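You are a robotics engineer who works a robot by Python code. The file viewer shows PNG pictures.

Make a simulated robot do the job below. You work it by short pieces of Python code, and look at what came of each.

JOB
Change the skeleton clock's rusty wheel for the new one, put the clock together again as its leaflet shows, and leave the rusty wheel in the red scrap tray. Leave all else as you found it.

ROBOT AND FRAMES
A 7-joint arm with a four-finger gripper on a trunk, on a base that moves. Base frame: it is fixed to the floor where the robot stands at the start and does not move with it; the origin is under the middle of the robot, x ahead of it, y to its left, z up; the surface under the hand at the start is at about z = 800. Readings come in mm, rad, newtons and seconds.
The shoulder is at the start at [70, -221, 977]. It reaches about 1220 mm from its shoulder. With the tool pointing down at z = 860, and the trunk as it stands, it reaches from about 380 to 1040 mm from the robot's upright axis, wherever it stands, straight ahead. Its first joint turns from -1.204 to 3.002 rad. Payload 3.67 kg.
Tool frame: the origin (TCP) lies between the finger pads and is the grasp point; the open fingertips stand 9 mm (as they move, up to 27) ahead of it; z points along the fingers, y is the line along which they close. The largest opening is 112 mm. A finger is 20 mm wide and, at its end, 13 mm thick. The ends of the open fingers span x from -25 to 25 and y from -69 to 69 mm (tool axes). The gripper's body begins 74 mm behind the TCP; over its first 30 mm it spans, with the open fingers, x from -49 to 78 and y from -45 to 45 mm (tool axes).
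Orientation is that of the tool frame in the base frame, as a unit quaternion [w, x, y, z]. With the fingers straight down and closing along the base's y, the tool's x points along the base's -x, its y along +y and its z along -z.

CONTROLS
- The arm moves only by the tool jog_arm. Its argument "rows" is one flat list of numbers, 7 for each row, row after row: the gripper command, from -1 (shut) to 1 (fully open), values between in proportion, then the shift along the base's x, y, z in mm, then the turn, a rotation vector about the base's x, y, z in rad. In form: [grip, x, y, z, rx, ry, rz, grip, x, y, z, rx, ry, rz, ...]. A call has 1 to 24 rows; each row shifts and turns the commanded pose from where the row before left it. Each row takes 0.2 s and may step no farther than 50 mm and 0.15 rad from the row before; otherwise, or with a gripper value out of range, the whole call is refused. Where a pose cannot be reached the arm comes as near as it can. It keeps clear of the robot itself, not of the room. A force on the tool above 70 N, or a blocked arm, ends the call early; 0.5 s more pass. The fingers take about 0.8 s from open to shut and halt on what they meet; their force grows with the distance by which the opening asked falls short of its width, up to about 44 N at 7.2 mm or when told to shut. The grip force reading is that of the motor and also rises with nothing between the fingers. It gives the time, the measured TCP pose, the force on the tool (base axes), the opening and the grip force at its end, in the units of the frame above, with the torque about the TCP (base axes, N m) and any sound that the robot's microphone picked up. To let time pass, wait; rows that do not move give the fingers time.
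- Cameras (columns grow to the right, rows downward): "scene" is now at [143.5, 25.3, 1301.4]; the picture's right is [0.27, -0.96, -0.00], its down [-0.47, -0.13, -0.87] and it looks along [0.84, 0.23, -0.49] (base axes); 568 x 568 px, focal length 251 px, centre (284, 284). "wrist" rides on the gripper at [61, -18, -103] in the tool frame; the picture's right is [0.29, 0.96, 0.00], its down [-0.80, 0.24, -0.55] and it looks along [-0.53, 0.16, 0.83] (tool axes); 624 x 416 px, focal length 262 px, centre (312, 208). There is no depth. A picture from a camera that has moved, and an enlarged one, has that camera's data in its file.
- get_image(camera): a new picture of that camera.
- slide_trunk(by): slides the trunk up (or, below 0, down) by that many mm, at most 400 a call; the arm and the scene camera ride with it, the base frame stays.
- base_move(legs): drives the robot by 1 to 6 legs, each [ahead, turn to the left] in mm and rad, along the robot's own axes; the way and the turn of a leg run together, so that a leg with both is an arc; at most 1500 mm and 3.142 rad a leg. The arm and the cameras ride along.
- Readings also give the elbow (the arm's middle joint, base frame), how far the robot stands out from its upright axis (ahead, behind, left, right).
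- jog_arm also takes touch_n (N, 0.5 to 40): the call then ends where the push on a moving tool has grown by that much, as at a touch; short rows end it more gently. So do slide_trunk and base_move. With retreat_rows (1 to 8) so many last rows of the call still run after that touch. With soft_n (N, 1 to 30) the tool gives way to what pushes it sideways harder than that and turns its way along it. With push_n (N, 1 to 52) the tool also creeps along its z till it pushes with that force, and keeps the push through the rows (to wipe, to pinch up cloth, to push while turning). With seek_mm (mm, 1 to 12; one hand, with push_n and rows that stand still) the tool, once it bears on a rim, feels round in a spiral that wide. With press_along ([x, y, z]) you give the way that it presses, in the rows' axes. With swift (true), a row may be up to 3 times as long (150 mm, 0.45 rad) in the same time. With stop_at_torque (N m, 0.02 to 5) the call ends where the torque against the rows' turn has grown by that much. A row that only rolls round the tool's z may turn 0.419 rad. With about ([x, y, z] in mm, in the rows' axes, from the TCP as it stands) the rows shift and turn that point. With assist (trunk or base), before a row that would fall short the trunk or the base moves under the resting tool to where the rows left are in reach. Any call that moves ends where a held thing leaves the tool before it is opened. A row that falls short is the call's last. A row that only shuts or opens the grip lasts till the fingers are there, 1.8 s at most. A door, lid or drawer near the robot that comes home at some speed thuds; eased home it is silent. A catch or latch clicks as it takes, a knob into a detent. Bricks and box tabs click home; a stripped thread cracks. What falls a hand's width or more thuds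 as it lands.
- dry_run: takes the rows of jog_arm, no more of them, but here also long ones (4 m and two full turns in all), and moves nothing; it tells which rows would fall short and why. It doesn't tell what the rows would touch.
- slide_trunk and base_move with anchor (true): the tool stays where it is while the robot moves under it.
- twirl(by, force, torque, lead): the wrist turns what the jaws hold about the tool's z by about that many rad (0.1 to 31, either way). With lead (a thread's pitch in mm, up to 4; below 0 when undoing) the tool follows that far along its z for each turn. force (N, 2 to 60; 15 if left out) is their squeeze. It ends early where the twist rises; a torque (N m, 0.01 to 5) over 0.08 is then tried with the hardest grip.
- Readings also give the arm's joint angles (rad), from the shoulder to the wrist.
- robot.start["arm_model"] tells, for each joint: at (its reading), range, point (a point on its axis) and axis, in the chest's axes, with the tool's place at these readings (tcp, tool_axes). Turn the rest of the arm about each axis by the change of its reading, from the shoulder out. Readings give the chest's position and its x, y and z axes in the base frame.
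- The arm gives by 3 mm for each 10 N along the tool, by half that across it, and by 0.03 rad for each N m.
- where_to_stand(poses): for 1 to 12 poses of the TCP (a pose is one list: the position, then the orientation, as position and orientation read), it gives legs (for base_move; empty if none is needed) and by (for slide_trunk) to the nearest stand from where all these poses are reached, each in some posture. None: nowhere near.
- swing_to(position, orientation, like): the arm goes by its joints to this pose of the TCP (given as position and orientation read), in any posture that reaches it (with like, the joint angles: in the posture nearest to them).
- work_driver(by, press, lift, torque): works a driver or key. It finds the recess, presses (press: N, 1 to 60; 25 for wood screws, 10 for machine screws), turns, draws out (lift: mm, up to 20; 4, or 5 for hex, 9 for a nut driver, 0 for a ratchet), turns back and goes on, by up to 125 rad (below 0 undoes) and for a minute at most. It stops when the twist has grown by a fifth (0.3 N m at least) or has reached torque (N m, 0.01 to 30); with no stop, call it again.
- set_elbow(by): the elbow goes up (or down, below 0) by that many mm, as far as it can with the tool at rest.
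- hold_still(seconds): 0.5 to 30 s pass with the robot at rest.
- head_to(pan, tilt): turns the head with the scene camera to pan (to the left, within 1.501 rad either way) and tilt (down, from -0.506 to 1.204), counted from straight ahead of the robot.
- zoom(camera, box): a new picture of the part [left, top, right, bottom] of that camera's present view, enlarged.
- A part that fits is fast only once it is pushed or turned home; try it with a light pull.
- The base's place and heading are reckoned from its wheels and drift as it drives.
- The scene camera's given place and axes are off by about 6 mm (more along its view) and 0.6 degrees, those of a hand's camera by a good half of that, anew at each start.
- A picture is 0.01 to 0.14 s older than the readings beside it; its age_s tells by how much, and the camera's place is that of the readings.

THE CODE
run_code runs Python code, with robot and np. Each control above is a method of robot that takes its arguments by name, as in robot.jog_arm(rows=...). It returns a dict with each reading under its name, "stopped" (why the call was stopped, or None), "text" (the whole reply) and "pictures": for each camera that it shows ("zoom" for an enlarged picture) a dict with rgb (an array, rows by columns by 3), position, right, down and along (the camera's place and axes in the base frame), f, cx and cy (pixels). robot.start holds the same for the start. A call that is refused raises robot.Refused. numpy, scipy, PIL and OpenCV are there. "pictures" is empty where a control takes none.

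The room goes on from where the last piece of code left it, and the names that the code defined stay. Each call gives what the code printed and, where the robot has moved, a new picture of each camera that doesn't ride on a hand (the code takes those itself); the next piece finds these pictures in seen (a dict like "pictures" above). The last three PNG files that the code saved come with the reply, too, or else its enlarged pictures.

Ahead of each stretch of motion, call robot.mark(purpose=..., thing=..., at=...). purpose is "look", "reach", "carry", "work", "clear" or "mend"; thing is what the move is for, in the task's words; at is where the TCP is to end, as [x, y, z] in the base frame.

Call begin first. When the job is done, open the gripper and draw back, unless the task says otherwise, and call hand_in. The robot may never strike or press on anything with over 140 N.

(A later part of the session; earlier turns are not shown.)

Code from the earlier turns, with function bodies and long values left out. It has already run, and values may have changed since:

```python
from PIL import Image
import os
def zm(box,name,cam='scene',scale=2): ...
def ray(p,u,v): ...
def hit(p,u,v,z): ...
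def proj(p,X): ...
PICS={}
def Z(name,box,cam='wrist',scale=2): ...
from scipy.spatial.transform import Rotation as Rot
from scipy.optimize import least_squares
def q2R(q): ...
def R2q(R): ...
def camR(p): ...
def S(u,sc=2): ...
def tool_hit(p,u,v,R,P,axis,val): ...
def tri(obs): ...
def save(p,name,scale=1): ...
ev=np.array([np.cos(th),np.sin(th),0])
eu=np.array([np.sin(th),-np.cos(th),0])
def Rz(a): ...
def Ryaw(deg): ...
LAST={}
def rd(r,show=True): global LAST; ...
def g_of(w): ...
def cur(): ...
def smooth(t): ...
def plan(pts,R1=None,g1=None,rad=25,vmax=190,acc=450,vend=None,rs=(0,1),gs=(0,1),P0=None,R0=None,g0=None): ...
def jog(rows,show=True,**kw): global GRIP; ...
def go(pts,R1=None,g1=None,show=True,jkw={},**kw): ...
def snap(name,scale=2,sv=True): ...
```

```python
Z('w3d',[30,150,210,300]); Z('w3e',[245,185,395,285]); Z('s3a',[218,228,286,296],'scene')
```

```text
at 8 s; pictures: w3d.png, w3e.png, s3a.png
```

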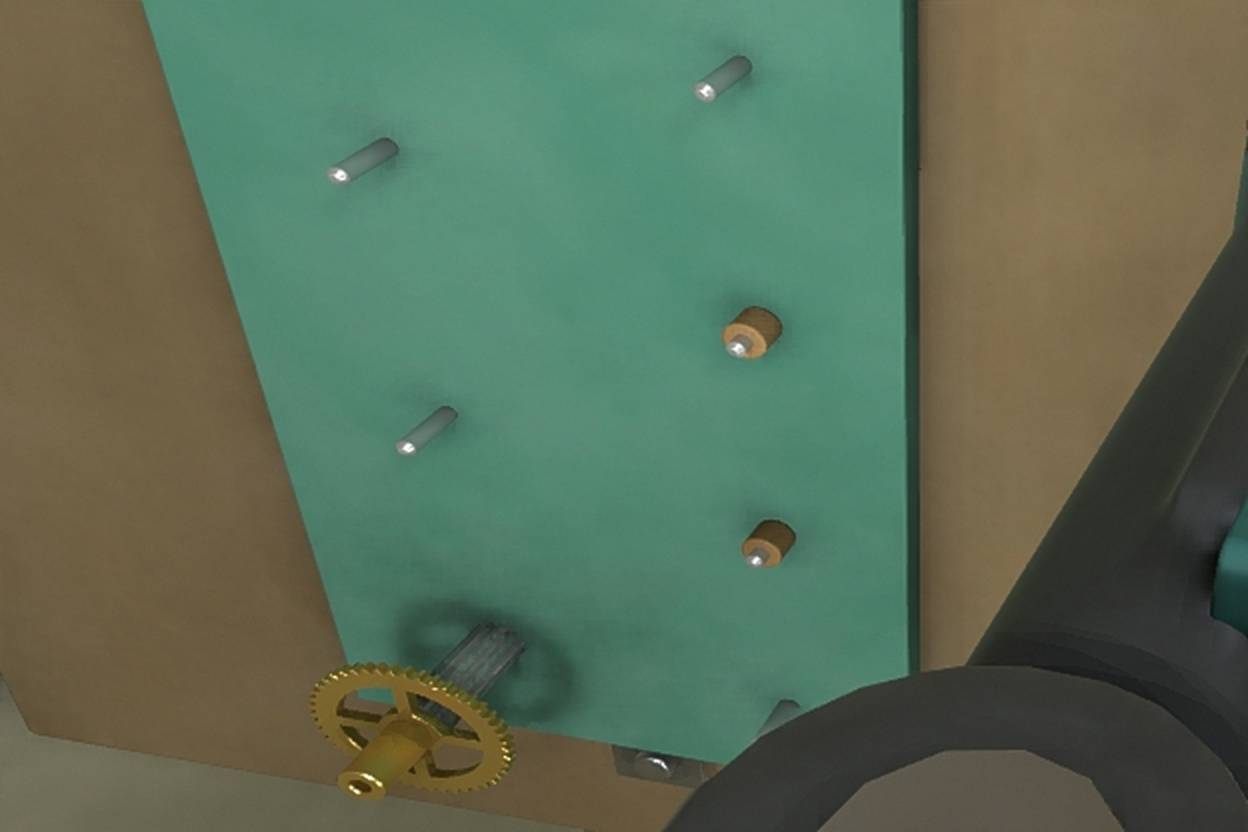

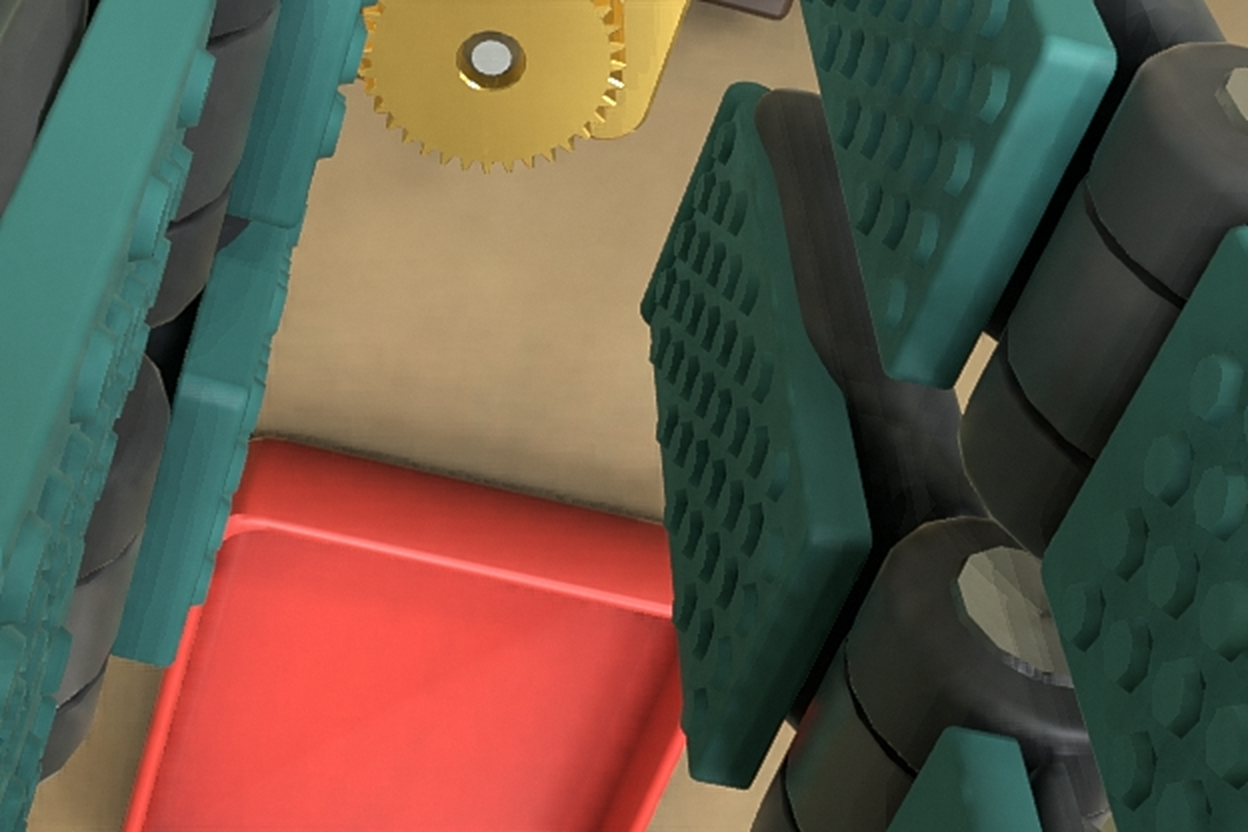

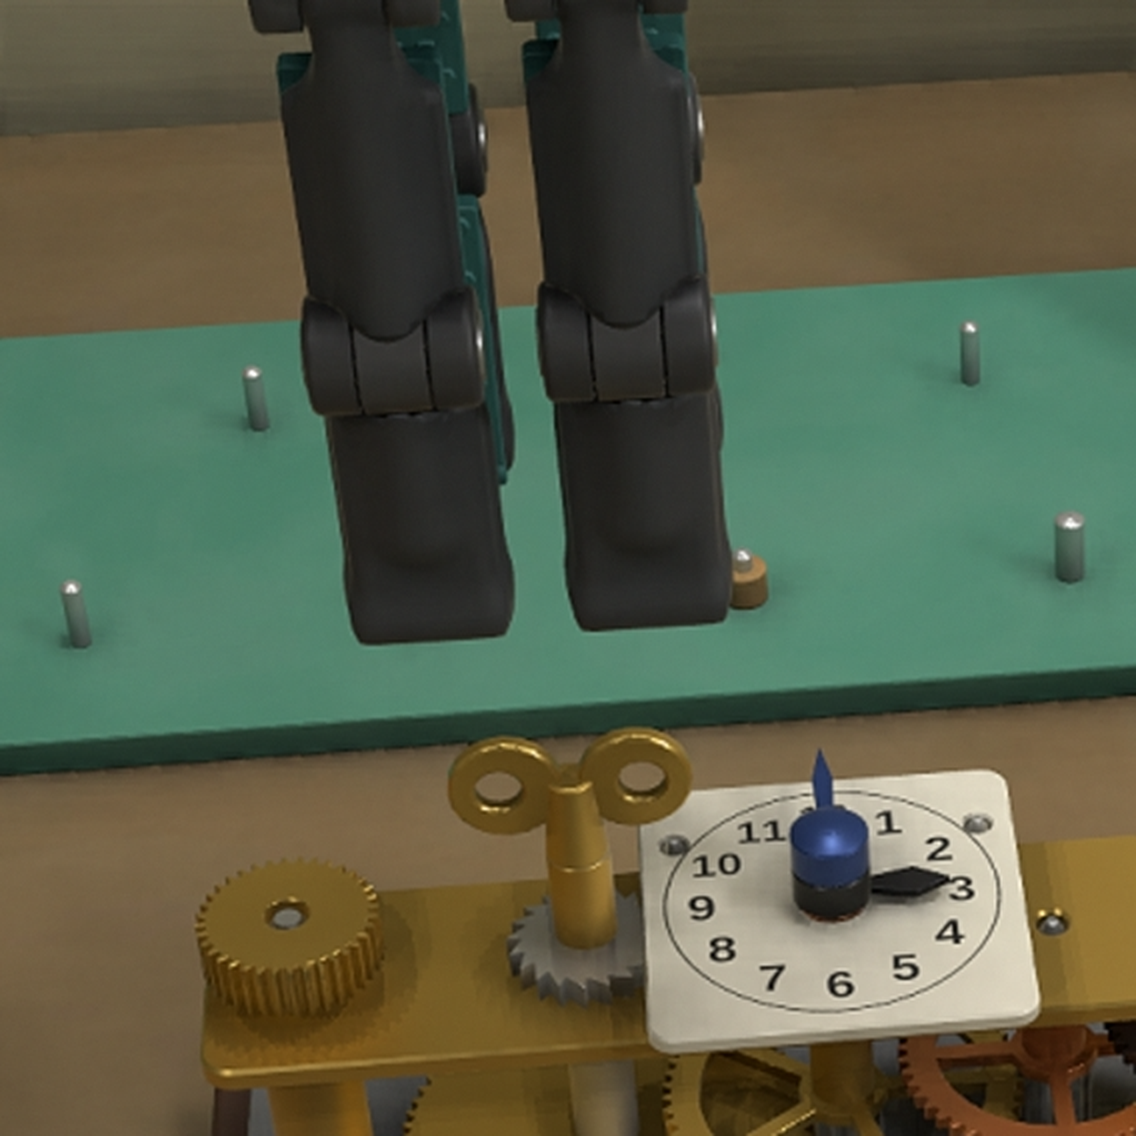

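```python
OBS={}
def ob(pic,**k): OBS.setdefault(pic,{}).update(k)
ob('s0c1',nutL=(227,283),dialR=(906,300),dialL=(605,276),h4=(969,408),bluetip=(759,201),blacktip=(873,347),keyL=(446,189),keyR=(580,199),F6=(714,23),F7=(1044,34))
ob('s0c2',h5=(323,424),h6=(501,438),h7=(664,452),nutR=(885,402),matFR=(431,201))
ob('s0m1',F1=(246,601),F2=(510,631),F3=(777,651),F4=(1048,657),B2=(657,468),B3=(937,488),newtop=(347,333),matFL=(84,715))
ob('s0m2',B4=(150,438),B5=(441,458),B6=(717,476),F5=(247,610),matBR=(920,456))
ob('s0c3',r1=(335,732),r2=(535,750),r3=(944,784),r1b=(138,353),r2b=(310,366),r3b=(655,392))
ob('w0rack',r1=(1028,198),r2=(811,166),r3=(367,102),r1b=(878,764),r2b=(692,741),r3b=(313,694))
ob('w0clock',nutR=(324,514),h7=(443,498),h6=(576,517),h5=(718,537),h4=(875,559),dialR=(905,665),dialL=(1149,699),bluetip=(1028,759),blacktip=(1009,603))
ob('w1a',h5=(74,157),h4=(243,300),nutL=(877,810),dialR=(230,469),dialL=(478,671),bluetip=(327,659),blacktip=(367,384),bluetop=(519,482))
ob('w1b',h7=(587,135),h6=(745,269))
ob('w1c',F7=(432,279),F6=(661,411),F5=(874,537),B6=(306,545),B5=(547,673),B4=(783,798),matFR=(343,41),matBR=(27,530))
ob('s1a',nutL=(234,404),dialR=(968,307),dialL=(646,329),h4=(1047,411),bluetip=(800,227),blacktip=(938,367),keyL=(458,270),keyR=(611,261))
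ob('s1b',h5=(326,396),h6=(506,382),h7=(671,370),nutR=(884,287),matFR=(394,127))
ob('s1c',B4=(229,507),B5=(511,489),B6=(771,472),F4=(93,670),F5=(348,662),F6=(599,645),F7=(847,619),matBR=(950,428))
ob('s1d',F1=(256,670),F2=(559,662),F3=(852,642),B2=(687,466),B3=(993,447),newtop=(311,367),matFL=(97,819))
ob('w2a',h6=(422,79),h5=(463,260),h4=(505,438),dialR=(440,535),dialL=(500,766),bluetip=(423,690),blacktip=(536,541),bluetop=(568,653))
ob('w2b',F5=(335,100),F4=(449,316),F3=(548,483),F2=(634,635),F1=(708,775),B4=(122,298),B3=(259,494),B2=(377,661),matFL=(829,773))
ob('w2c',F7=(698,389),matFR=(750,48),matBR=(39,354))
ob('w3a',h4=(632,89),dialR=(445,157),dialL=(310,662),bluetip=(266,409),blacktip=(585,282),bluetop=(532,503))
ob('w3b',nutL=(408,642))
ob('w3c',B5=(124,128),F6=(787,132),F5=(835,691),B4=(290,781))
ob('w3d',F4=(704,92),B3=(338,176),F3=(736,349),B2=(406,448),F2=(755,560),newtop=(361,786))
import re
def vname(pic): return re.match(r'[sw]\d+',pic).group(0)
for n in ['w0','w1','w2','w3']:
    p=PICS[n]; R=q2R(p['read']['orientation']); print(n,R.T@(p['position']-np.array(p['read']['position'])),Rot.from_matrix(R.T@camR(p)).as_rotvec()*1000)
SAMEZ=[['h4','h5','h6','h7'],['nutL','nutR'],['dialL','dialR'],['matFR','matFL','matBR'],['F2','F3','F5','F6'],['B2','B3','B4','B5','B6'],['F1','F7'],['r1','r2','r3','r1b','r2b','r3b'],['keyL','keyR']]
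CAL={'w':np.zeros(6),'s':np.zeros(6),'odo':np.zeros(3),'v':{}}; PT={}
def orth(M):
    U,_,Vt=np.linalg.svd(M); return U@Vt
def campose(pic,C=None,pv=True):
    C=C or CAL; p=PICS[pic]; v=vname(pic)
    if 'Rn' not in p: p['Rn']=orth(camR(p))
    Rn=p['Rn']; c=C[v[0]]
    R=Rn@Rot.from_rotvec(c[3:]/1000).as_matrix(); P=np.array(p['position'])+Rn@c[:3]
    if pv and v in C['v']:
        e=C['v'][v]; R=Rot.from_rotvec(e[3:]/1000).as_matrix()@R; P=P+e[:3]
    if v[1:]=='0':
        o=C['odo']; Q=Rz(o[2]/1000); R=Q@R; P=Q@P+np.array([o[0],o[1],0])
    return R,P
def cp(pic,pv=True):
    R,P=campose(pic,pv=pv); p=PICS[pic]; return dict(rgb=p['rgb'],position=P,right=R[:,0],down=R[:,1],along=R[:,2],f=p['f'],cx=p['cx'],cy=p['cy'])
def BA(sp=0.15,sr=0.4,verbose=True):
    from scipy.sparse import lil_matrix
    names={}
    for pic,o in OBS.items():
        for n in o: names.setdefault(n,set()).add(vname(pic))
    names=[n for n in names if len(names[n])>=2 or n in PT]
    for n in names:
        if n not in PT: PT[n]=tri([(cp(pic),*o[n]) for pic,o in OBS.items() if n in o])[0]
    views=sorted({vname(p) for p in OBS})
    x0=np.r_[CAL['w'],CAL['s'],CAL['odo'],np.concatenate([CAL['v'].get(v,np.zeros(6)) for v in views]),np.concatenate([PT[n] for n in names])]
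    nv=len(views); ix={n:i for i,n in enumerate(names)}
    items=[(pic,[n for n in o if n in ix]) for pic,o in OBS.items()]; items=[(pic,ns,np.array([ix[n] for n in ns]),np.array([OBS[pic][n] for n in ns])/2) for pic,ns in items if ns]
    def un(x): return {'w':x[:6],'s':x[6:12],'odo':x[12:15],'v':{v:x[15+6*i:21+6*i] for i,v in enumerate(views)}}, x[15+6*nv:].reshape(-1,3)
    def res(x,det=False):
        C,X=un(x); out=[]; dd={}
        for pic,ns,ii,uv in items:
            R,P=campose(pic,C); p=PICS[pic]; Y=(X[ii]-P)@R; e=np.c_[p['cx']+p['f']*Y[:,0]/Y[:,2],p['cy']+p['f']*Y[:,1]/Y[:,2]]-uv
            sg=np.sqrt(0.6**2+(0.08*p['f']/Y[:,2])**2); out.append((e/sg[:,None]).ravel())
            if det: dd[pic]={n:np.round(e[i]*Y[i,2]/p['f'],2) for i,n in enumerate(ns)}
        if det: return dd
        out+= [C['w']/np.array([3,3,4,6,6,6]),C['s']/np.array([5,5,8,10,10,10]),C['odo']/np.array([4,4,8])]
        for v in views: out.append(C['v'][v]/np.array([sp]*3+[sr]*3))
        for g in SAMEZ:
            z=np.array([X[ix[n],2] for n in g if n in ix]); 
            if len(z)>1: out.append((z-z.mean())/0.05)
        out.append(np.array(EXTRA(C,{n:X[i] for n,i in ix.items()}),float))
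        return np.concatenate(out)
    sol=least_squares(res,x0,loss='soft_l1',f_scale=2.0,max_nfev=30)
    C,X=un(sol.x); CAL.update(C)
    for n in names: PT[n]=X[ix[n]].copy()
    cov=np.linalg.inv(sol.jac.T@sol.jac); sd=np.sqrt(np.diag(cov))
    print('cost',round(sol.cost,1),'n',len(sol.fun)-len(x0)); print('w',C['w'],'sd',sd[:6]); print('s',C['s'],'odo',C['odo'])
    if verbose:
        for v in views: print(v,C['v'][v])
    for pic,d in res(sol.x,True).items():
        bad={n:e for n,e in d.items() if np.abs(e).max()>(0.35 if pic[0]=='w' else 0.6)}
        if bad: print(' resid',pic,bad)
    return {n:sd[15+6*nv+3*i:18+6*nv+3*i] for n,i in ix.items()}
def EXTRA(C,X): return []
sd=BA()
for n in PT: print(n,PT[n],sd[n])
```

```text
w0 [  60.06  -19.81 -102.84] [-504.16 -372.78 1237.18]
w1 [  60.55  -19.11 -101.  ] [-503.89 -372.67 1240.85]
w2 [  61.17  -18.79 -101.24] [-504.49 -377.2  1240.55]
w3 [  61.13  -19.18 -100.85] [-505.8  -375.26 1239.82]
cost 308.5 n 189
w [-0.59 -1.41  0.74  5.29  0.94 -3.78] sd [1.31 1.81 2.71 1.21 1.64 2.01]
s [ 3.49  3.   -5.86  3.48 -1.7  -0.08] odo [ 1.04 -0.74  5.25]
s0 [ 0.02 -0.12 -0.09  0.47  0.3  -0.41]
s1 [-0.08  0.04  0.08 -0.12 -1.33  1.13]
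w0 [-0.    0.09  0.82 -0.07 -0.85  1.54]
w1 [-0.11  1.13 -0.5   0.13  1.02 -0.02]
w2 [ 0.67  0.27 -0.06 -0.29 -0.32 -0.8 ]
w3 [ 1.61 -1.25  0.07 -0.44 -0.75 -0.04]
 resid s0c1 {'keyL': array([-0.11, -0.75]), 'F7': array([ 0.11, -0.75])}
 resid s0m1 {'newtop': array([0.65, 0.  ])}
 resid s0m2 {'matBR': array([-0.9 , -0.49])}
 resid s0c3 {'r1': array([-0.02,  1.24]), 'r2': array([0.11, 0.86]), 'r3': array([0.19, 0.77]), 'r1b': array([-1.5 ,  0.16]), 'r2b': array([-1.29,  0.13]), 'r3b': array([-0.65,  0.12])}
 resid w0rack {'r1': array([-0.03,  0.53]), 'r2': array([0.06, 0.87]), 'r3': array([0.08, 1.13]), 'r1b': array([-1.48,  0.  ]), 'r2b': array([-1.5 , -0.03]), 'r3b': array([-0.9, -0. ])}
 resid w0clock {'nutR': array([2.1 , 0.05]), 'h7': array([1.47, 0.23]), 'h6': array([1.01, 0.09]), 'h5': array([0.55, 0.04]), 'dialL': array([-1.03, -0.47]), 'bluetip': array([-0.19, -0.41])}
 resid w1a {'nutL': array([-0.52,  0.16]), 'dialR': array([0.36, 0.08]), 'bluetop': array([-0.56, -0.14])}
 resid w1c {'F6': array([ 0.42, -0.  ]), 'B6': array([ 0.05, -0.45]), 'B5': array([ 0.39, -0.37]), 'B4': array([ 0.25, -0.63]), 'matFR': array([-0.06, -0.51])}
 resid w2a {'bluetip': array([0.1 , 0.41]), 'bluetop': array([0.36, 0.36])}
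 resid w2b {'matFL': array([-0.67, -0.8 ])}
 resid w3d {'newtop': array([1.33, 2.14])}
nutL [653.56 169.27 880.07] [1.08 1.39 3.34]
dialR [684.61  68.95 875.44] [1.14 1.14 3.36]
dialL [677.52 114.9  875.49] [1.13 1.26 3.36]
h4 [670.98  56.95 867.06] [1.1  1.1  3.38]
bluetip [691.23  93.55 884.24] [1.16 1.22 3.35]
blacktip [668.64  72.25 877.6 ] [1.1  1.13 3.36]
keyL [619.11 127.68 932.93] [10.28  2.68  8.91]
keyR [621.5  108.99 932.93] [10.44  2.3   8.91]
F6 [829.74 123.09 820.39] [1.57 1.47 3.5 ]
F7 [838.99  61.61 823.5 ] [1.57 1.34 3.5 ]
h5 [675.6   28.1  867.02] [1.12 1.05 3.38]
h6 [679.58   2.13 867.02] [1.14 1.   3.38]
h7 [683.31 -21.81 867.  ] [1.16 0.97 3.38]
nutR [687.69 -51.45 879.99] [1.19 0.95 3.34]
matFR [816.75  16.79 809.05] [1.5  1.23 3.52]
F1 [782.57 429.24 823.53] [1.68 2.37 3.5 ]
F2 [791.78 367.91 820.41] [1.61 2.16 3.5 ]
F3 [801.24 306.78 820.4 ] [1.58 1.96 3.5 ]
F4 [810.32 245.22 823.91] [1.57 1.79 3.51]
B2 [862.17 361.66 823.54] [1.81 2.21 3.52]
B3 [872.6  293.54 823.53] [1.79 2.   3.52]
newtop [847.43 431.82 858.88] [2.57 2.68 3.65]
matFL [749.88 454.38 809.06] [1.63 2.44 3.52]
B4 [883.47 225.81 823.52] [1.77 1.81 3.52]
B5 [894.82 153.01 823.52] [1.79 1.63 3.52]
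B6 [905.33  84.66 823.52] [1.81 1.5  3.52]
F5 [820.23 184.44 820.4 ] [1.55 1.61 3.5 ]
matBR [952.1   37.86 809.05] [1.91 1.5  3.52]
r1 [ 723.85 -225.59  804.24] [1.57 0.95 3.56]
r2 [ 730.2  -265.38  804.23] [1.68 1.   3.56]
r3 [ 742.75 -345.    804.23] [1.87 1.14 3.56]
r1b [ 853.11 -205.82  804.24] [2.03 1.45 3.56]
r2b [ 859.17 -246.06  804.24] [2.08 1.43 3.56]
r3b [ 871.11 -325.6   804.23] [2.17 1.35 3.56]
bluetop [665.76  89.91 888.66] [1.09 1.2  3.46]
at 8 s; pictures: none, as the robot has not moved
```

```python
for pic in OBS:
    for n in ('keyL','keyR'): OBS[pic].pop(n,None); PT.pop(n,None)
sd=BA(0.7,3)
for n in PT: print(n,PT[n],sd[n])
```

```text
cost 42.2 n 185
w [ 0.74 -2.49 -2.29  5.53 -3.3  -2.58] sd [1.23 1.96 2.89 2.06 3.07 3.39]
s [  6.28   4.   -15.97   3.17  -3.99  -1.47] odo [0.03 1.06 4.61]
s0 [ 0.12 -0.29  0.13  0.58 -0.25  0.28]
s1 [-0.19  0.19 -0.11 -0.41  0.1   0.18]
w0 [-0.12  0.32  0.11 -4.24  2.1  -1.62]
w1 [-0.15 -0.37  0.37 -0.36 -0.77 -0.13]
w2 [0.36 0.47 0.07 0.01 1.03 0.16]
w3 [-0.02 -0.32 -0.61  0.7   2.09  1.69]
 resid w2a {'blacktip': array([-0.26, -0.4 ]), 'bluetop': array([0.41, 0.4 ])}
 resid w2b {'F5': array([-0.38,  0.23]), 'matFL': array([ 0.23, -0.64])}
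nutL [651.41 169.07 879.2 ] [1.39 1.5  3.69]
dialR [682.68  67.5  874.22] [1.25 1.16 3.71]
dialL [675.63 114.03 874.24] [1.32 1.31 3.71]
h4 [668.86  55.33 866.21] [1.2  1.11 3.73]
bluetip [689.45  92.39 883.02] [1.3  1.25 3.69]
blacktip [666.54  70.84 876.5 ] [1.21 1.15 3.7 ]
F6 [830.49 122.56 817.39] [1.93 1.67 3.89]
F7 [839.81  60.27 820.43] [1.85 1.54 3.88]
h5 [673.35  26.2  866.19] [1.17 1.04 3.73]
h6 [677.31  -0.05 866.2 ] [1.16 1.   3.73]
h7 [680.97 -24.27 866.19] [1.15 0.98 3.73]
nutR [685.37 -54.38 879.2 ] [1.15 0.97 3.69]
matFR [816.86  14.69 806.47] [1.71 1.4  3.91]
F1 [783.02 434.19 820.43] [2.57 2.9  3.88]
F2 [792.35 371.81 817.4 ] [2.38 2.61 3.89]
F3 [801.89 309.58 817.39] [2.23 2.33 3.89]
F4 [811.14 247.03 820.79] [2.1  2.08 3.9 ]
B2 [864.17 365.69 820.38] [2.61 2.7  3.91]
B3 [874.68 296.28 820.37] [2.47 2.41 3.91]
newtop [852.9  439.86 853.36] [2.76 3.01 3.84]
matFL [749.04 459.05 806.46] [2.56 2.99 3.91]
B4 [885.57 227.2  820.37] [2.36 2.16 3.91]
B5 [896.96 153.01 820.37] [2.28 1.94 3.91]
B6 [907.45  83.85 820.37] [2.2  1.8  3.91]
F5 [820.93 185.01 817.4 ] [2.   1.85 3.89]
matBR [954.43  35.86 806.46] [2.4  1.87 3.91]
r1 [ 717.5  -228.36  808.99] [1.48 1.35 3.88]
r2 [ 723.28 -267.86  808.99] [1.57 1.48 3.88]
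r3 [ 735.18 -346.85  809.  ] [1.79 1.78 3.88]
r1b [ 845.04 -208.76  809.  ] [1.98 1.63 3.88]
r2b [ 850.93 -248.54  809.01] [2.06 1.75 3.88]
r3b [ 862.79 -327.52  809.  ] [2.24 2.02 3.88]
bluetop [663.94  88.3  889.52] [1.22 1.21 3.73]
at 8 s; pictures: none, as the robot has not moved
```

```python
from PIL import ImageDraw
def zq(name,c,wd=104,cam='wrist'):
    W,H=(624,416) if cam=='wrist' else (568,568); h=wd*H/W
    l=float(np.clip(c[0]-wd/2,0,W-wd)); t=float(np.clip(c[1]-h/2,0,H-h))
    p=robot.zoom(camera=cam,box=[l,t,l+wd,t+h])['pictures']['zoom']; PICS[name]=p; return p
def sheet(items,fn,cols=3,half=104,mag=2):
    """items: (pic,(u,v) in saved px,label): tiles centred there, with ticks in saved px"""
    rows=(len(items)+cols-1)//cols; S_=2*half*mag; im=Image.new('RGB',(cols*S_,rows*S_))
    for i,(pic,(u,v),lab) in enumerate(items):
        a=Image.fromarray(np.asarray(PICS[pic]['rgb']).astype(np.uint8))
        t=a.transform((S_,S_),Image.EXTENT,(u/2-half,v/2-half,u/2+half,v/2+half),Image.BICUBIC); d=ImageDraw.Draw(t); c=S_/2
        for sgn in (-1,1): d.line([c+sgn*5,c,c+sgn*14,c],fill=(255,0,0)); d.line([c,c+sgn*5,c,c+sgn*14],fill=(255,0,0))
        d.text((4,4),'%s %s (%.0f,%.0f)'%(pic,lab,u,v),fill=(255,255,0)); im.paste(t,((i%cols)*S_,(i//cols)*S_))
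    im.save(fn)
for f in os.listdir('.'):
    if f.endswith('.png'): os.remove(f)
zq('w3k1',(260,161)); zq('w3k2',(404,201)); zq('w3k3',(180,307)); zq('w3k4',(503,363)); zq('w3k5',(366,258))
im=Image.new('RGB',(1248,1248))
for i,n in enumerate(['w3k1','w3k2','w3k3','w3k4','w3k5','w2d']): im.paste(Image.fromarray(PICS[n]['rgb'].astype(np.uint8)),((i%2)*624,(i//2)*416))
im.save('caps.png')
```

```text
at 8 s; pictures: caps.png
```

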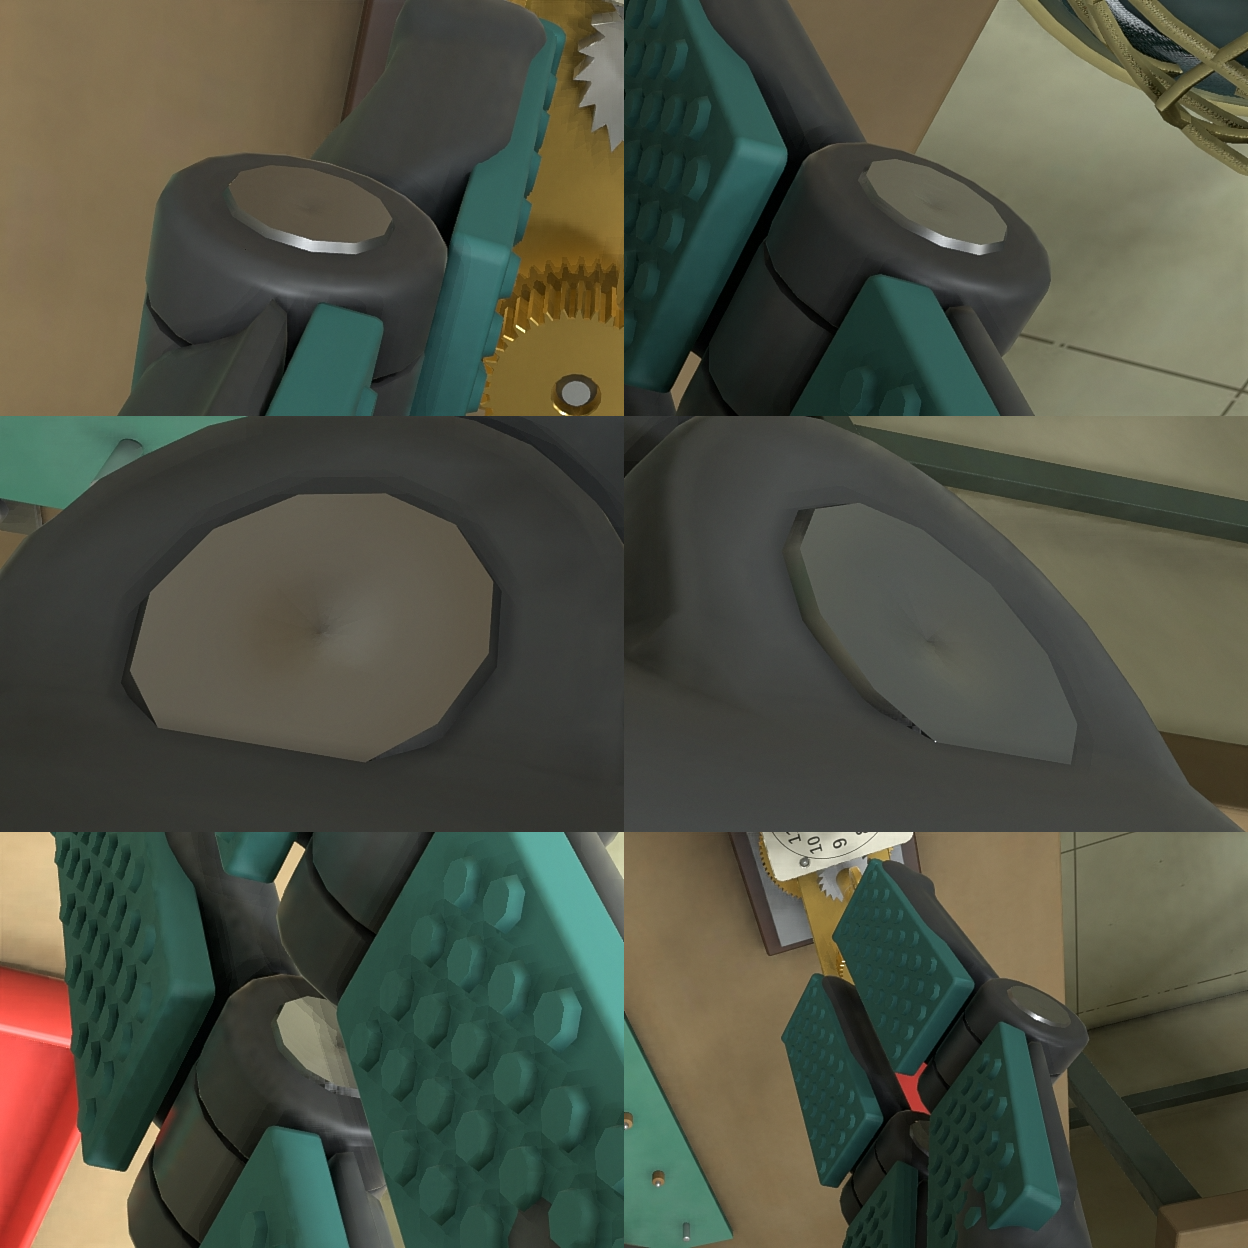

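```python
Mn=Rot.from_rotvec(np.array([-504.6,-374.5,1239.6])/1000).as_matrix()   # nominal camera axes in tool
Mb=Mn@Rot.from_rotvec(CAL['w'][3:]/1000).as_matrix()
caps=[('w3k1',624,412,25.7,-1,0),('w3k2',622,396,25.7,1,0),('w2d',830,336,70,1,0),('w2c',523,523,70,-1,0),('w0fing',876,424,112,1,0),('w1fL',112,259,112,-1,0)]
piv=[('w3k3',644,424,-1),('w3k4',614,454,1)]
pads=[('w0fing',112,1,[(424,70,25,1),(328,218,5,1),(532,538,5,0),(700,372,25,0),(282,288,-5,1),(206,408,-25,1),(338,740,-25,0),(470,620,-5,0)]),
 ('w1fL',112,-1,[(812,106,25,1),(800,350,5,1),(447,326,25,0),(793,456,-5,1),(781,640,-25,1)]),
 ('w3b',25.7,1,[(812,262,25,1),(700,535,5,1),(965,622,25,0)]),('w3e',25.7,1,[(890,378,5,0),(730,84,-5,1),(641,310,-25,1),(815,530,-5,0),(694,778,-25,0)]),
 ('w3b',25.7,-1,[(392,135,25,1),(320,440,25,0)]),('w3e',25.7,-1,[(303,226,5,0),(250,398,-5,0),(172,667,-25,0)]),
 ('w2b',70,1,[(1040,84,-5,1),(955,252,-25,1),(1056,634,-25,0),(1184,462,-5,0)]),('w2c',70,-1,[(1015,350,25,1),(968,617,5,1),(810,585,25,0),(946,738,-5,1)])]
def fm(x):
    t=x[:3]; M=Mb@Rot.from_rotvec(x[3:6]/1000).as_matrix(); xk,xp,c,y0,L,z0,dt,pl,e,fo=x[6:]
    kz=lambda w: z0+np.sqrt(L*L-(w/2+c-y0)**2); out=[]
    def E(pic,u,v,X,sg):
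        p=PICS[pic]; Y=(np.array(X)-t)@M; out.extend((np.array([p['cx']+p['f']*Y[0]/Y[2]-u/2,p['cy']+p['f']*Y[1]/Y[2]-v/2])*Y[2]/p['f']/sg))
    for pic,u,v,w_,s_,_ in caps: E(pic,u,v,[xk,s_*(w_/2+c),kz(w_)],0.1)
    for pic,u,v,s_ in piv: E(pic,u,v,[xp,s_*y0,z0],0.05)
    for pic,w_,s_,l in pads:
        for u,v,xx,tip in l:
            xi=xx+e*(1 if xx in(5,-25) else -1); E(pic,u,v,[xi,s_*(w_/2+fo),kz(w_)+dt-(e if tip else pl-e)],0.3)
    out+=list(x[3:6]/3)+[(kz(112)+dt-9)/0.01,(e-0.2)/0.5]
    return np.array(out)
sol=least_squares(fm,[61,-18,-103,0,0,0,26,30,10,25,55,-80,55,45,0.3,0.5],loss='soft_l1'); x=sol.x
print(sol.cost,len(sol.fun)); print(x); print(np.sqrt(np.diag(np.linalg.inv(sol.jac.T@sol.jac)))); print(sol.fun.round(1))
xk,xp,c_,y0_,L_,z0_,dt_,pl_,e_,fo_=x[6:]
def tipz(w): return z0_+np.sqrt(L_**2-(w/2+c_-y0_)**2)+dt_
print([(w_,round(tipz(w_),2)) for w_ in (0,4,12,20,26,30,40,50,56,64,70,112)])
print('BA says',np.array([60.7,-19.2,-101.5])+Mn@CAL['w'][:3])
```

```text
code20:12: RuntimeWarning: invalid value encountered in sqrt
  kz=lambda w: z0+np.sqrt(L*L-(w/2+c-y0)**2); out=[]
75.40830112084788 89
[  62.84  -18.51 -103.84   15.98   -3.32    1.43   26.14   25.92   13.15   27.48   56.69  -79.45   50.     46.29    0.19    1.07]
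[0.42 0.28 0.57 3.61 2.21 1.02 0.27 0.45 0.2  0.26 0.31 0.54 0.52 0.36 0.09 0.2 ]
[-1.  -0.8 -2.6  1.6  0.7  7.1 -0.   0.4  1.8 -0.6  1.4 -1.   0.3  0.5  0.  -0.5 -0.2 -0.9  0.4 -0.5 -1.4  0.5 -3.3 -2.4  1.  -0.3  1.2 -0.6  0.1  3.3 -4.2
  0.  -0.6 -0.2 -1.5 -1.9  1.5  0.2 -1.5 -0.8 -1.5 -0.7  0.3  0.4  1.2  0.6 -3.1 -0.8 -3.6 -0.5  1.7  0.4  2.2 -0.5 -3.4  0.  -3.6  1.5 -2.6 -0.2  1.7  1.2
  1.1  1.7  2.   1.2  2.   2.5  1.2  0.4  2.2 -0.3 -1.1  2.4 -3.  -1.2 -2.1 -0.7 -2.1 -2.3  1.7  1.5 -2.1 -2.   5.3 -1.1  0.5  0.  -0. ]
[(0, np.float64(25.4)), (4, np.float64(25.89)), (12, np.float64(26.63)), (20, np.float64(27.08)), (26, np.float64(27.23)), (30, np.float64(27.24)), (40, np.float64(26.96)), (50, np.float64(26.23)), (56, np.float64(25.57)), (64, np.float64(24.42)), (70, np.float64(23.34)), (112, np.float64(9.0))]
BA says [  64.11  -19.46 -102.03]
at 8 s; pictures: none, as the robot has not moved
```

```python
sheet([(pic,(u,v),'cap') for pic,u,v,*_ in caps],'caps.png',half=70,mag=3)
def fm(x):
    t=x[:3]; M=Mb@Rot.from_rotvec(x[3:6]/1000).as_matrix(); xk,xp,c,y0,L,z0,dt,pl,e,fo,toe=x[6:]
    kz=lambda w: z0+np.sqrt(max(L*L-(w/2+c-y0)**2,1)); out=[]
    def E(pic,u,v,X,sg):
        p=PICS[pic]; Y=(np.array(X)-t)@M; out.extend((np.array([p['cx']+p['f']*Y[0]/Y[2]-u/2,p['cy']+p['f']*Y[1]/Y[2]-v/2])*Y[2]/p['f']/sg))
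    for pic,u,v,w_,s_,_ in caps: E(pic,u,v,[xk,s_*(w_/2+c),kz(w_)],0.1 if pic[:2]=='w3' else 0.25)
    for pic,u,v,s_ in piv: E(pic,u,v,[xp,s_*y0,z0],0.05)
    for pic,w_,s_,l in pads:
        for u,v,xx,tip in l:
            xi=xx+e*(1 if xx in(5,-25) else -1); E(pic,u,v,[xi,s_*(w_/2+fo+(0 if tip else toe)),kz(w_)+dt-(e if tip else pl-e)],0.3)
    out+=list(x[3:6]/3)+[(kz(112)+dt-9)/0.01,(e-0.2)/0.5]
    return np.array(out)
sol=least_squares(fm,np.r_[x,0],loss='soft_l1'); x=sol.x
print(sol.cost,len(sol.fun)); print(x); print(np.sqrt(np.diag(np.linalg.inv(sol.jac.T@sol.jac)))); print(sol.fun.round(1))
```

```text
20.015828245176813 89
[  63.92  -18.97 -101.49    1.46   -3.71   -0.95   26.22   26.15   13.21   27.93   56.27  -77.34   48.1    44.41    0.2     0.2     1.71]
[0.29 0.19 0.44 2.58 1.64 1.1  0.21 0.33 0.13 0.17 0.28 0.4  0.42 0.32 0.08 0.13 0.15]
[ 0.2 -1.4 -0.   1.6  0.8  2.8  0.4 -0.2 -0.  -0.2  1.1 -0.1 -0.1  1.2  0.1 -1.2  0.4 -0.1  0.1  0.4  0.1  0.3 -1.5 -1.7  0.3  0.5 -0.1  0.   1.4  1.3 -2.8
 -0.8  0.5  0.3 -0.2 -0.8 -0.7 -0.2 -0.2  0.5  0.   0.6 -0.6 -0.4 -0.2  0.3  0.2 -0.  -0.6 -0.4 -0.   0.2  0.1 -0.7 -0.5 -0.3 -0.7  0.3  0.7  0.3 -0.4  0.4
 -1.1  0.5 -0.2 -0.3 -0.1  0.3  0.1  0.4  0.6 -0.4  1.2  0.7 -0.6 -1.9  0.2 -0.5  0.1 -1.7 -0.5  0.6  0.1 -1.2  0.5 -1.2 -0.3  0.  -0. ]
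at 8 s; pictures: caps.png
```

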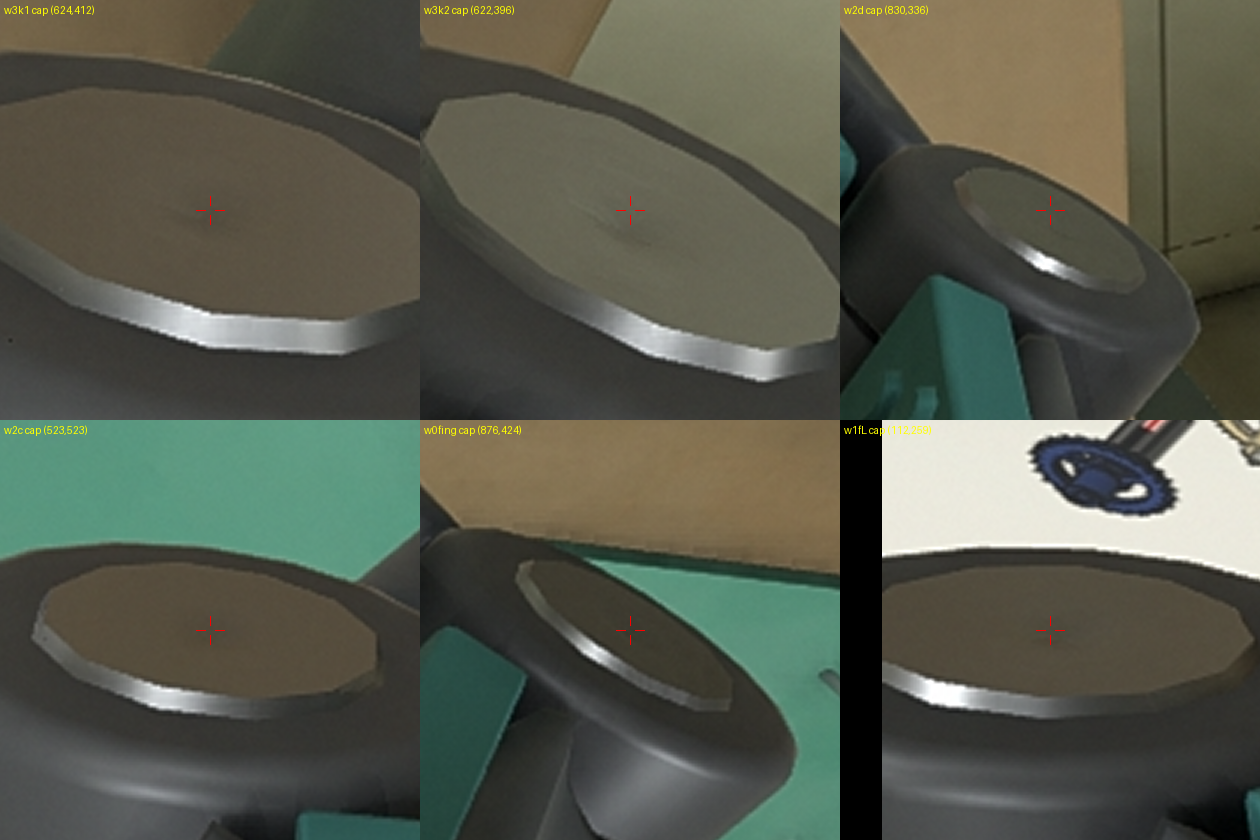

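```python
MT=x[:3].copy(); MR=Mb@Rot.from_rotvec(x[3:6]/1000).as_matrix()
xk,xp,c_,y0_,L_,z0_,dt_,pl_,e_,fo_,toe_=x[6:]
print([(w_,round(float(tipz(w_)),2)) for w_ in (0,4,12,20,26,30,40,50,56,64,70,112)])
TN=np.array([60.8,-18.9,-101.9])
def EXTRA(C,X):
    t=TN+Mn@C['w'][:3]; M=Mn@Rot.from_rotvec(C['w'][3:]/1000).as_matrix()
    return list((t-MT)/0.4)+list(Rot.from_matrix(MR.T@M).as_rotvec()*1000/2)
sd=BA(0.6,2.5)
def tool(pic):
    R,P=campose(pic); Rt=R@MR.T; return P-Rt@MT,Rt
def yawtilt(R):
    yaw=np.degrees(np.arctan2(-R[1,0],-R[0,0])); return round(float(yaw),2),(Rot.from_matrix(R@Ryaw(yaw).T).as_rotvec()*1000)[:2]
for n in ('w0','w1','w2','w3'):
    P,R=tool(n); print(n,P,yawtilt(R),'read',PICS[n]['read']['position'],yawtilt(q2R(PICS[n]['read']['orientation'])))
def frame():
    global O,eu,ev,TH
    A=np.array([PT[n][:2] for n in ('nutL','h4','h5','h6','h7','nutR')]); m=A.mean(0); d=np.linalg.svd(A-m)[2][0]
    if d[1]>0: d=-d
    eu=np.r_[d,0]; ev=np.array([-d[1],d[0],0]); O=np.r_[m+d*((A[0]-m)@d),0]; TH=np.degrees(np.arctan2(ev[1],ev[0]))
def C(X): X=np.asarray(X,float)-O; return np.array([X@eu,X@ev,X[2]])
def W(u,v,z): return O+u*eu+v*ev+np.array([0,0,z])
frame(); print(O,TH)
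for n in PT: print(n,C(PT[n]))
```

```text
[(0, 25.07), (4, 25.58), (12, 26.35), (20, 26.83), (26, 27.01), (30, 27.03), (40, 26.78), (50, 26.09), (56, 25.44), (64, 24.31), (70, 23.25), (112, 9.0)]
cost 44.5 n 191
w [ 0.83 -2.82 -1.39  6.04 -5.12 -3.02] sd [0.38 0.37 0.39 1.37 1.62 1.56]
s [  5.94   5.11 -15.1    3.93  -3.64  -1.3 ] odo [-0.21  1.06  4.55]
s0 [ 0.12 -0.25  0.11  0.4  -0.26  0.21]
s1 [-0.17  0.2  -0.11 -0.27  0.11  0.09]
w0 [-0.12  0.28  0.08 -2.46  1.6  -1.28]
w1 [-0.27 -0.31  0.55  0.63 -0.83  0.11]
w2 [0.3  0.41 0.02 0.65 1.36 0.24]
w3 [ 0.15 -0.31 -0.7   0.23  2.62  1.78]
 resid w2a {'blacktip': array([-0.26, -0.4 ]), 'bluetop': array([0.41, 0.41])}
 resid w2b {'F5': array([-0.38,  0.22]), 'matFL': array([ 0.25, -0.58])}
w0 [ 656.62 -326.05 1076.57] (0.26, array([1.5, 2.4])) read [655.1, -329.5, 1075.7] (-0.11, array([ 2., -0.]))
w1 [ 792.19  -27.32 1076.69] (23.65, array([2.53, 1.69])) read [792.4, -27.1, 1077.0] (23.65, array([0., 0.]))
w2 [ 721.14   63.82 1020.74] (62.22, array([-0.84,  3.52])) read [721.2, 63.5, 1021.2] (62.26, array([-3.78,  2.39]))
w3 [663.15 126.4  968.29] (98.14, array([2.91, 4.13])) read [663.3, 127.0, 969.8] (98.03, array([ 1.51, -1.31]))
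[651.79 169.22   0.  ] 8.636599448045125
nutL [ -0.    -0.08 878.16]
dialR [105.11  15.53 873.21]
dialL [ 58.06  15.57 873.23]
h4 [115.06   0.05 865.18]
bluetip [ 81.52  25.97 882.01]
blacktip [ 99.37   0.08 875.47]
F6 [ 72.96 170.07 816.44]
F7 [135.94 169.91 819.47]
h5 [144.54   0.1  865.17]
h6 [171.09   0.05 865.18]
h7 [195.59   0.02 865.17]
nutR [226.01  -0.15 878.17]
matFR [177.56 140.36 805.49]
F1 [-242.29  170.06  819.47]
F2 [-179.2   169.88  816.45]
F3 [-116.25  169.94  816.44]
F4 [-53.02 169.66 819.85]
B2 [-162.34  239.98  819.48]
B3 [-92.15 239.93 819.48]
newtop [-237.37  239.96  852.46]
matFL [-271.98  140.22  805.48]
B4 [-22.21 240.3  819.48]
B5 [ 52.86 240.4  819.47]
B6 [122.82 240.34 819.48]
F5 [  9.78 170.01 816.45]
matBR [177.36 279.73 805.48]
r1 [402.9    5.46 807.97]
r2 [442.83   5.23 807.98]
r3 [522.74   5.12 807.99]
r1b [402.74 134.59 807.99]
r2b [442.97 134.43 807.99]
r3b [522.88 134.27 807.99]
bluetop [ 81.73   0.13 888.52]
at 8 s; pictures: none, as the robot has not moved
```

```python
def at(pic,u,v,axis,val):
    o,d=ray(cp(pic),u/2,v/2); o=C(o); d=np.array([d@eu,d@ev,d[2]]); k='uvz'.index(axis); return o+d*(val-o[k])/d[k]
def triC(*obs):
    X,e=tri([(cp(p),u,v) for p,u,v in obs]); return C(X),e
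print('keytop',triC(('w3b',540,330),('s1a',533,256),('w1a',779,675)))
for n,uv in dict(keyL=(458,270),keyR=(611,261),kl=(405,268),kr=(665,254),ktopL=(461,217),kbot=(461,316),stemL=(513,345),stemR=(579,340),stemBL=(517,423),stemBR=(585,420),
   blueL=(768,318),blueR=(852,314),bbL=(771,352),bbR=(854,348),blkL=(773,386),blkR=(855,382),nutl=(137,412),nutr=(334,400),ratl=(467,435)).items(): print(n,at('s1a',*uv,'v',0))
for n,(uv,vv) in dict(blue_front_top=((811,342),-6),blue_front_bot=((812,375),-6),blk_front_bot=((814,407),-6),stem_bot=((551,442),-4.7),stem_ring=((547,357),-4.7),nut_front_top=((240,464),-14),nut_front_bot=((246,514),-14),rat_top=((550,480),-12),rat_bot=((552,501),-12)).items(): print(n,at('s1a',*uv,'v',vv))
print('dial edges');
for uv in [(300,110),(195,610),(400,68),(840,220),(893,300),(715,750),(620,804),(240,697)]: print(at('w3a',*uv,'z',873.2))
print('plate edges')
for pic,uv in [('w3a',(430,20)),('w3a',(865,30)),('w3b',(650,440)),('w1b',(900,125)),('w1b',(500,322)),('w3b',(520,720)),('w1b',(205,15))]: print(at(pic,*uv,'z',865.2))
print('ratchet',[at('w3b',*uv,'z',869.5) for uv in [(406,203),(662,207),(410,242),(655,248)]])
print('blue',[at('w3a',*uv,'z',887) for uv in [(468,497),(594,497),(531,432),(529,566)]])
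print('nut',[at('w3b',*uv,'z',878.2) for uv in [(276,655),(541,645),(405,755),(410,525)]])
print('keywing',[at('w3b',*uv,'z',906) for uv in [(590,112),(622,118),(470,518),(502,524)]])
```

```text
keytop (array([ 43.96,   0.07, 900.68]), [0.26, 0.16, 0.14])
keyL [ 33.34   0.   899.25]
keyR [ 54.44   0.   898.9 ]
kl [ 26.16   0.   900.28]
kr [ 61.96   0.   899.45]
ktopL [ 34.64   0.   908.48]
kbot [ 32.97   0.   891.02]
stemL [ 39.68   0.   885.09]
stemR [ 48.93   0.   885.12]
stemBL [ 38.98   0.   870.62]
stemBR [ 48.63   0.   870.23]
blueL [ 75.63   0.   886.59]
blueR [ 87.49   0.   886.2 ]
bbL [ 75.74   0.   880.31]
bbR [ 87.53   0.   879.92]
blkL [ 75.71  -0.   873.96]
blkR [ 87.43  -0.   873.56]
nutl [-13.6    0.   877.93]
nutr [ 13.84   0.   877.44]
ratl [ 31.74   0.   869.07]
blue_front_top [ 81.31  -6.   886.62]
blue_front_bot [ 81.19  -6.   880.56]
blk_front_bot [ 81.21  -6.   874.6 ]
stem_bot [ 43.72  -4.7  870.63]
stem_ring [ 44.45  -4.7  886.36]
nut_front_top [  1.32 -14.   878.95]
nut_front_bot [  0.97 -14.   869.65]
rat_top [ 43.37 -12.   869.9 ]
rat_bot [ 43.32 -12.   865.92]
dial edges
[104.91  29.25 873.2 ]
[ 59.82  28.34 873.2 ]
[110.46  21.47 873.2 ]
[110.65 -21.26 873.2 ]
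[106.01 -28.84 873.2 ]
[ 61.4 -29.  873.2]
[ 52.94 -21.26 873.2 ]
[ 52.49  21.68 873.2 ]
plate edges
[114.83  19.8  865.2 ]
[125.29 -18.97 865.2 ]
[ 22.55 -19.01 865.2 ]
[165.53 -19.62 865.2 ]
[192.43  19.47 865.2 ]
[-13.41 -16.07 865.2 ]
[239.66  14.36 865.2 ]
ratchet [array([ 40.86,  11.6 , 869.5 ]), array([ 47.22, -11.54, 869.5 ]), array([ 37.32,  10.24, 869.5 ]), array([ 43.27, -12.2 , 869.5 ])]
blue [array([ 80.27,   5.86, 887.  ]), array([ 83.56,  -5.43, 887.  ]), array([ 87.16,   2.04, 887.  ]), array([ 76.08,  -1.61, 887.  ])]
nut [array([ -5.18,  12.48, 878.2 ]), array([  3.51, -12.99, 878.2 ]), array([-13.17,  -3.26, 878.2 ]), array([ 12.85,   3.3 , 878.2 ])]
keywing [array([ 63.78,   2.4 , 906.  ]), array([ 64.02,  -0.04, 906.  ]), array([ 28.78,   1.62, 906.  ]), array([ 29. ,  -1.1, 906. ])]
at 8 s; pictures: none, as the robot has not moved
```

```python
def setpose(P,R=None):
    """better estimate of the present pose than the noisy reading"""
    LAST['position']=list(map(float,P))
    if R is not None: LAST['orientation']=list(R2q(R))
P,R=tool('w3'); print(C(P)); Rr=q2R(LAST['orientation']); setpose(P,Rot.from_matrix(np.stack([R,Rr])).mean().as_matrix())
Y98=Ryaw(TH+90); Y8=Ryaw(TH)
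robot.mark(purpose='reach',thing='winding key',at=list(map(float,W(44,0,921))))
go([W(44,0,945),W(44,0,921)],Y98,g_of(16),vmax=90,acc=250)
print(C(LAST['position']))
snap('w4',sv=False); Z('w4a',[250,60,430,180]); Z('w4b',[260,100,410,250]); Z('s4a',[218,238,286,306],'scene')
```

```text
[ 44.04   4.81 968.29]
t 9.5 pos [656.0, 128.8, 919.0] q [0.0, 0.761, -0.649, 0.0] F [-1.0, 0.5, -0.2] M [-0.01, 0.03, -0.02] w 16.9 gf 0.1 stop None {"joints allow a turn about the tool's z of": [2.269, -2.793]}
  rows 5 err [-2.39  3.08 -2.  ] rot err mrad [0.  0.  7.8]
[ 40.6   -1.91 919.  ]
at 10 s; pictures: scene, w4a.png, w4b.png, s4a.png
```

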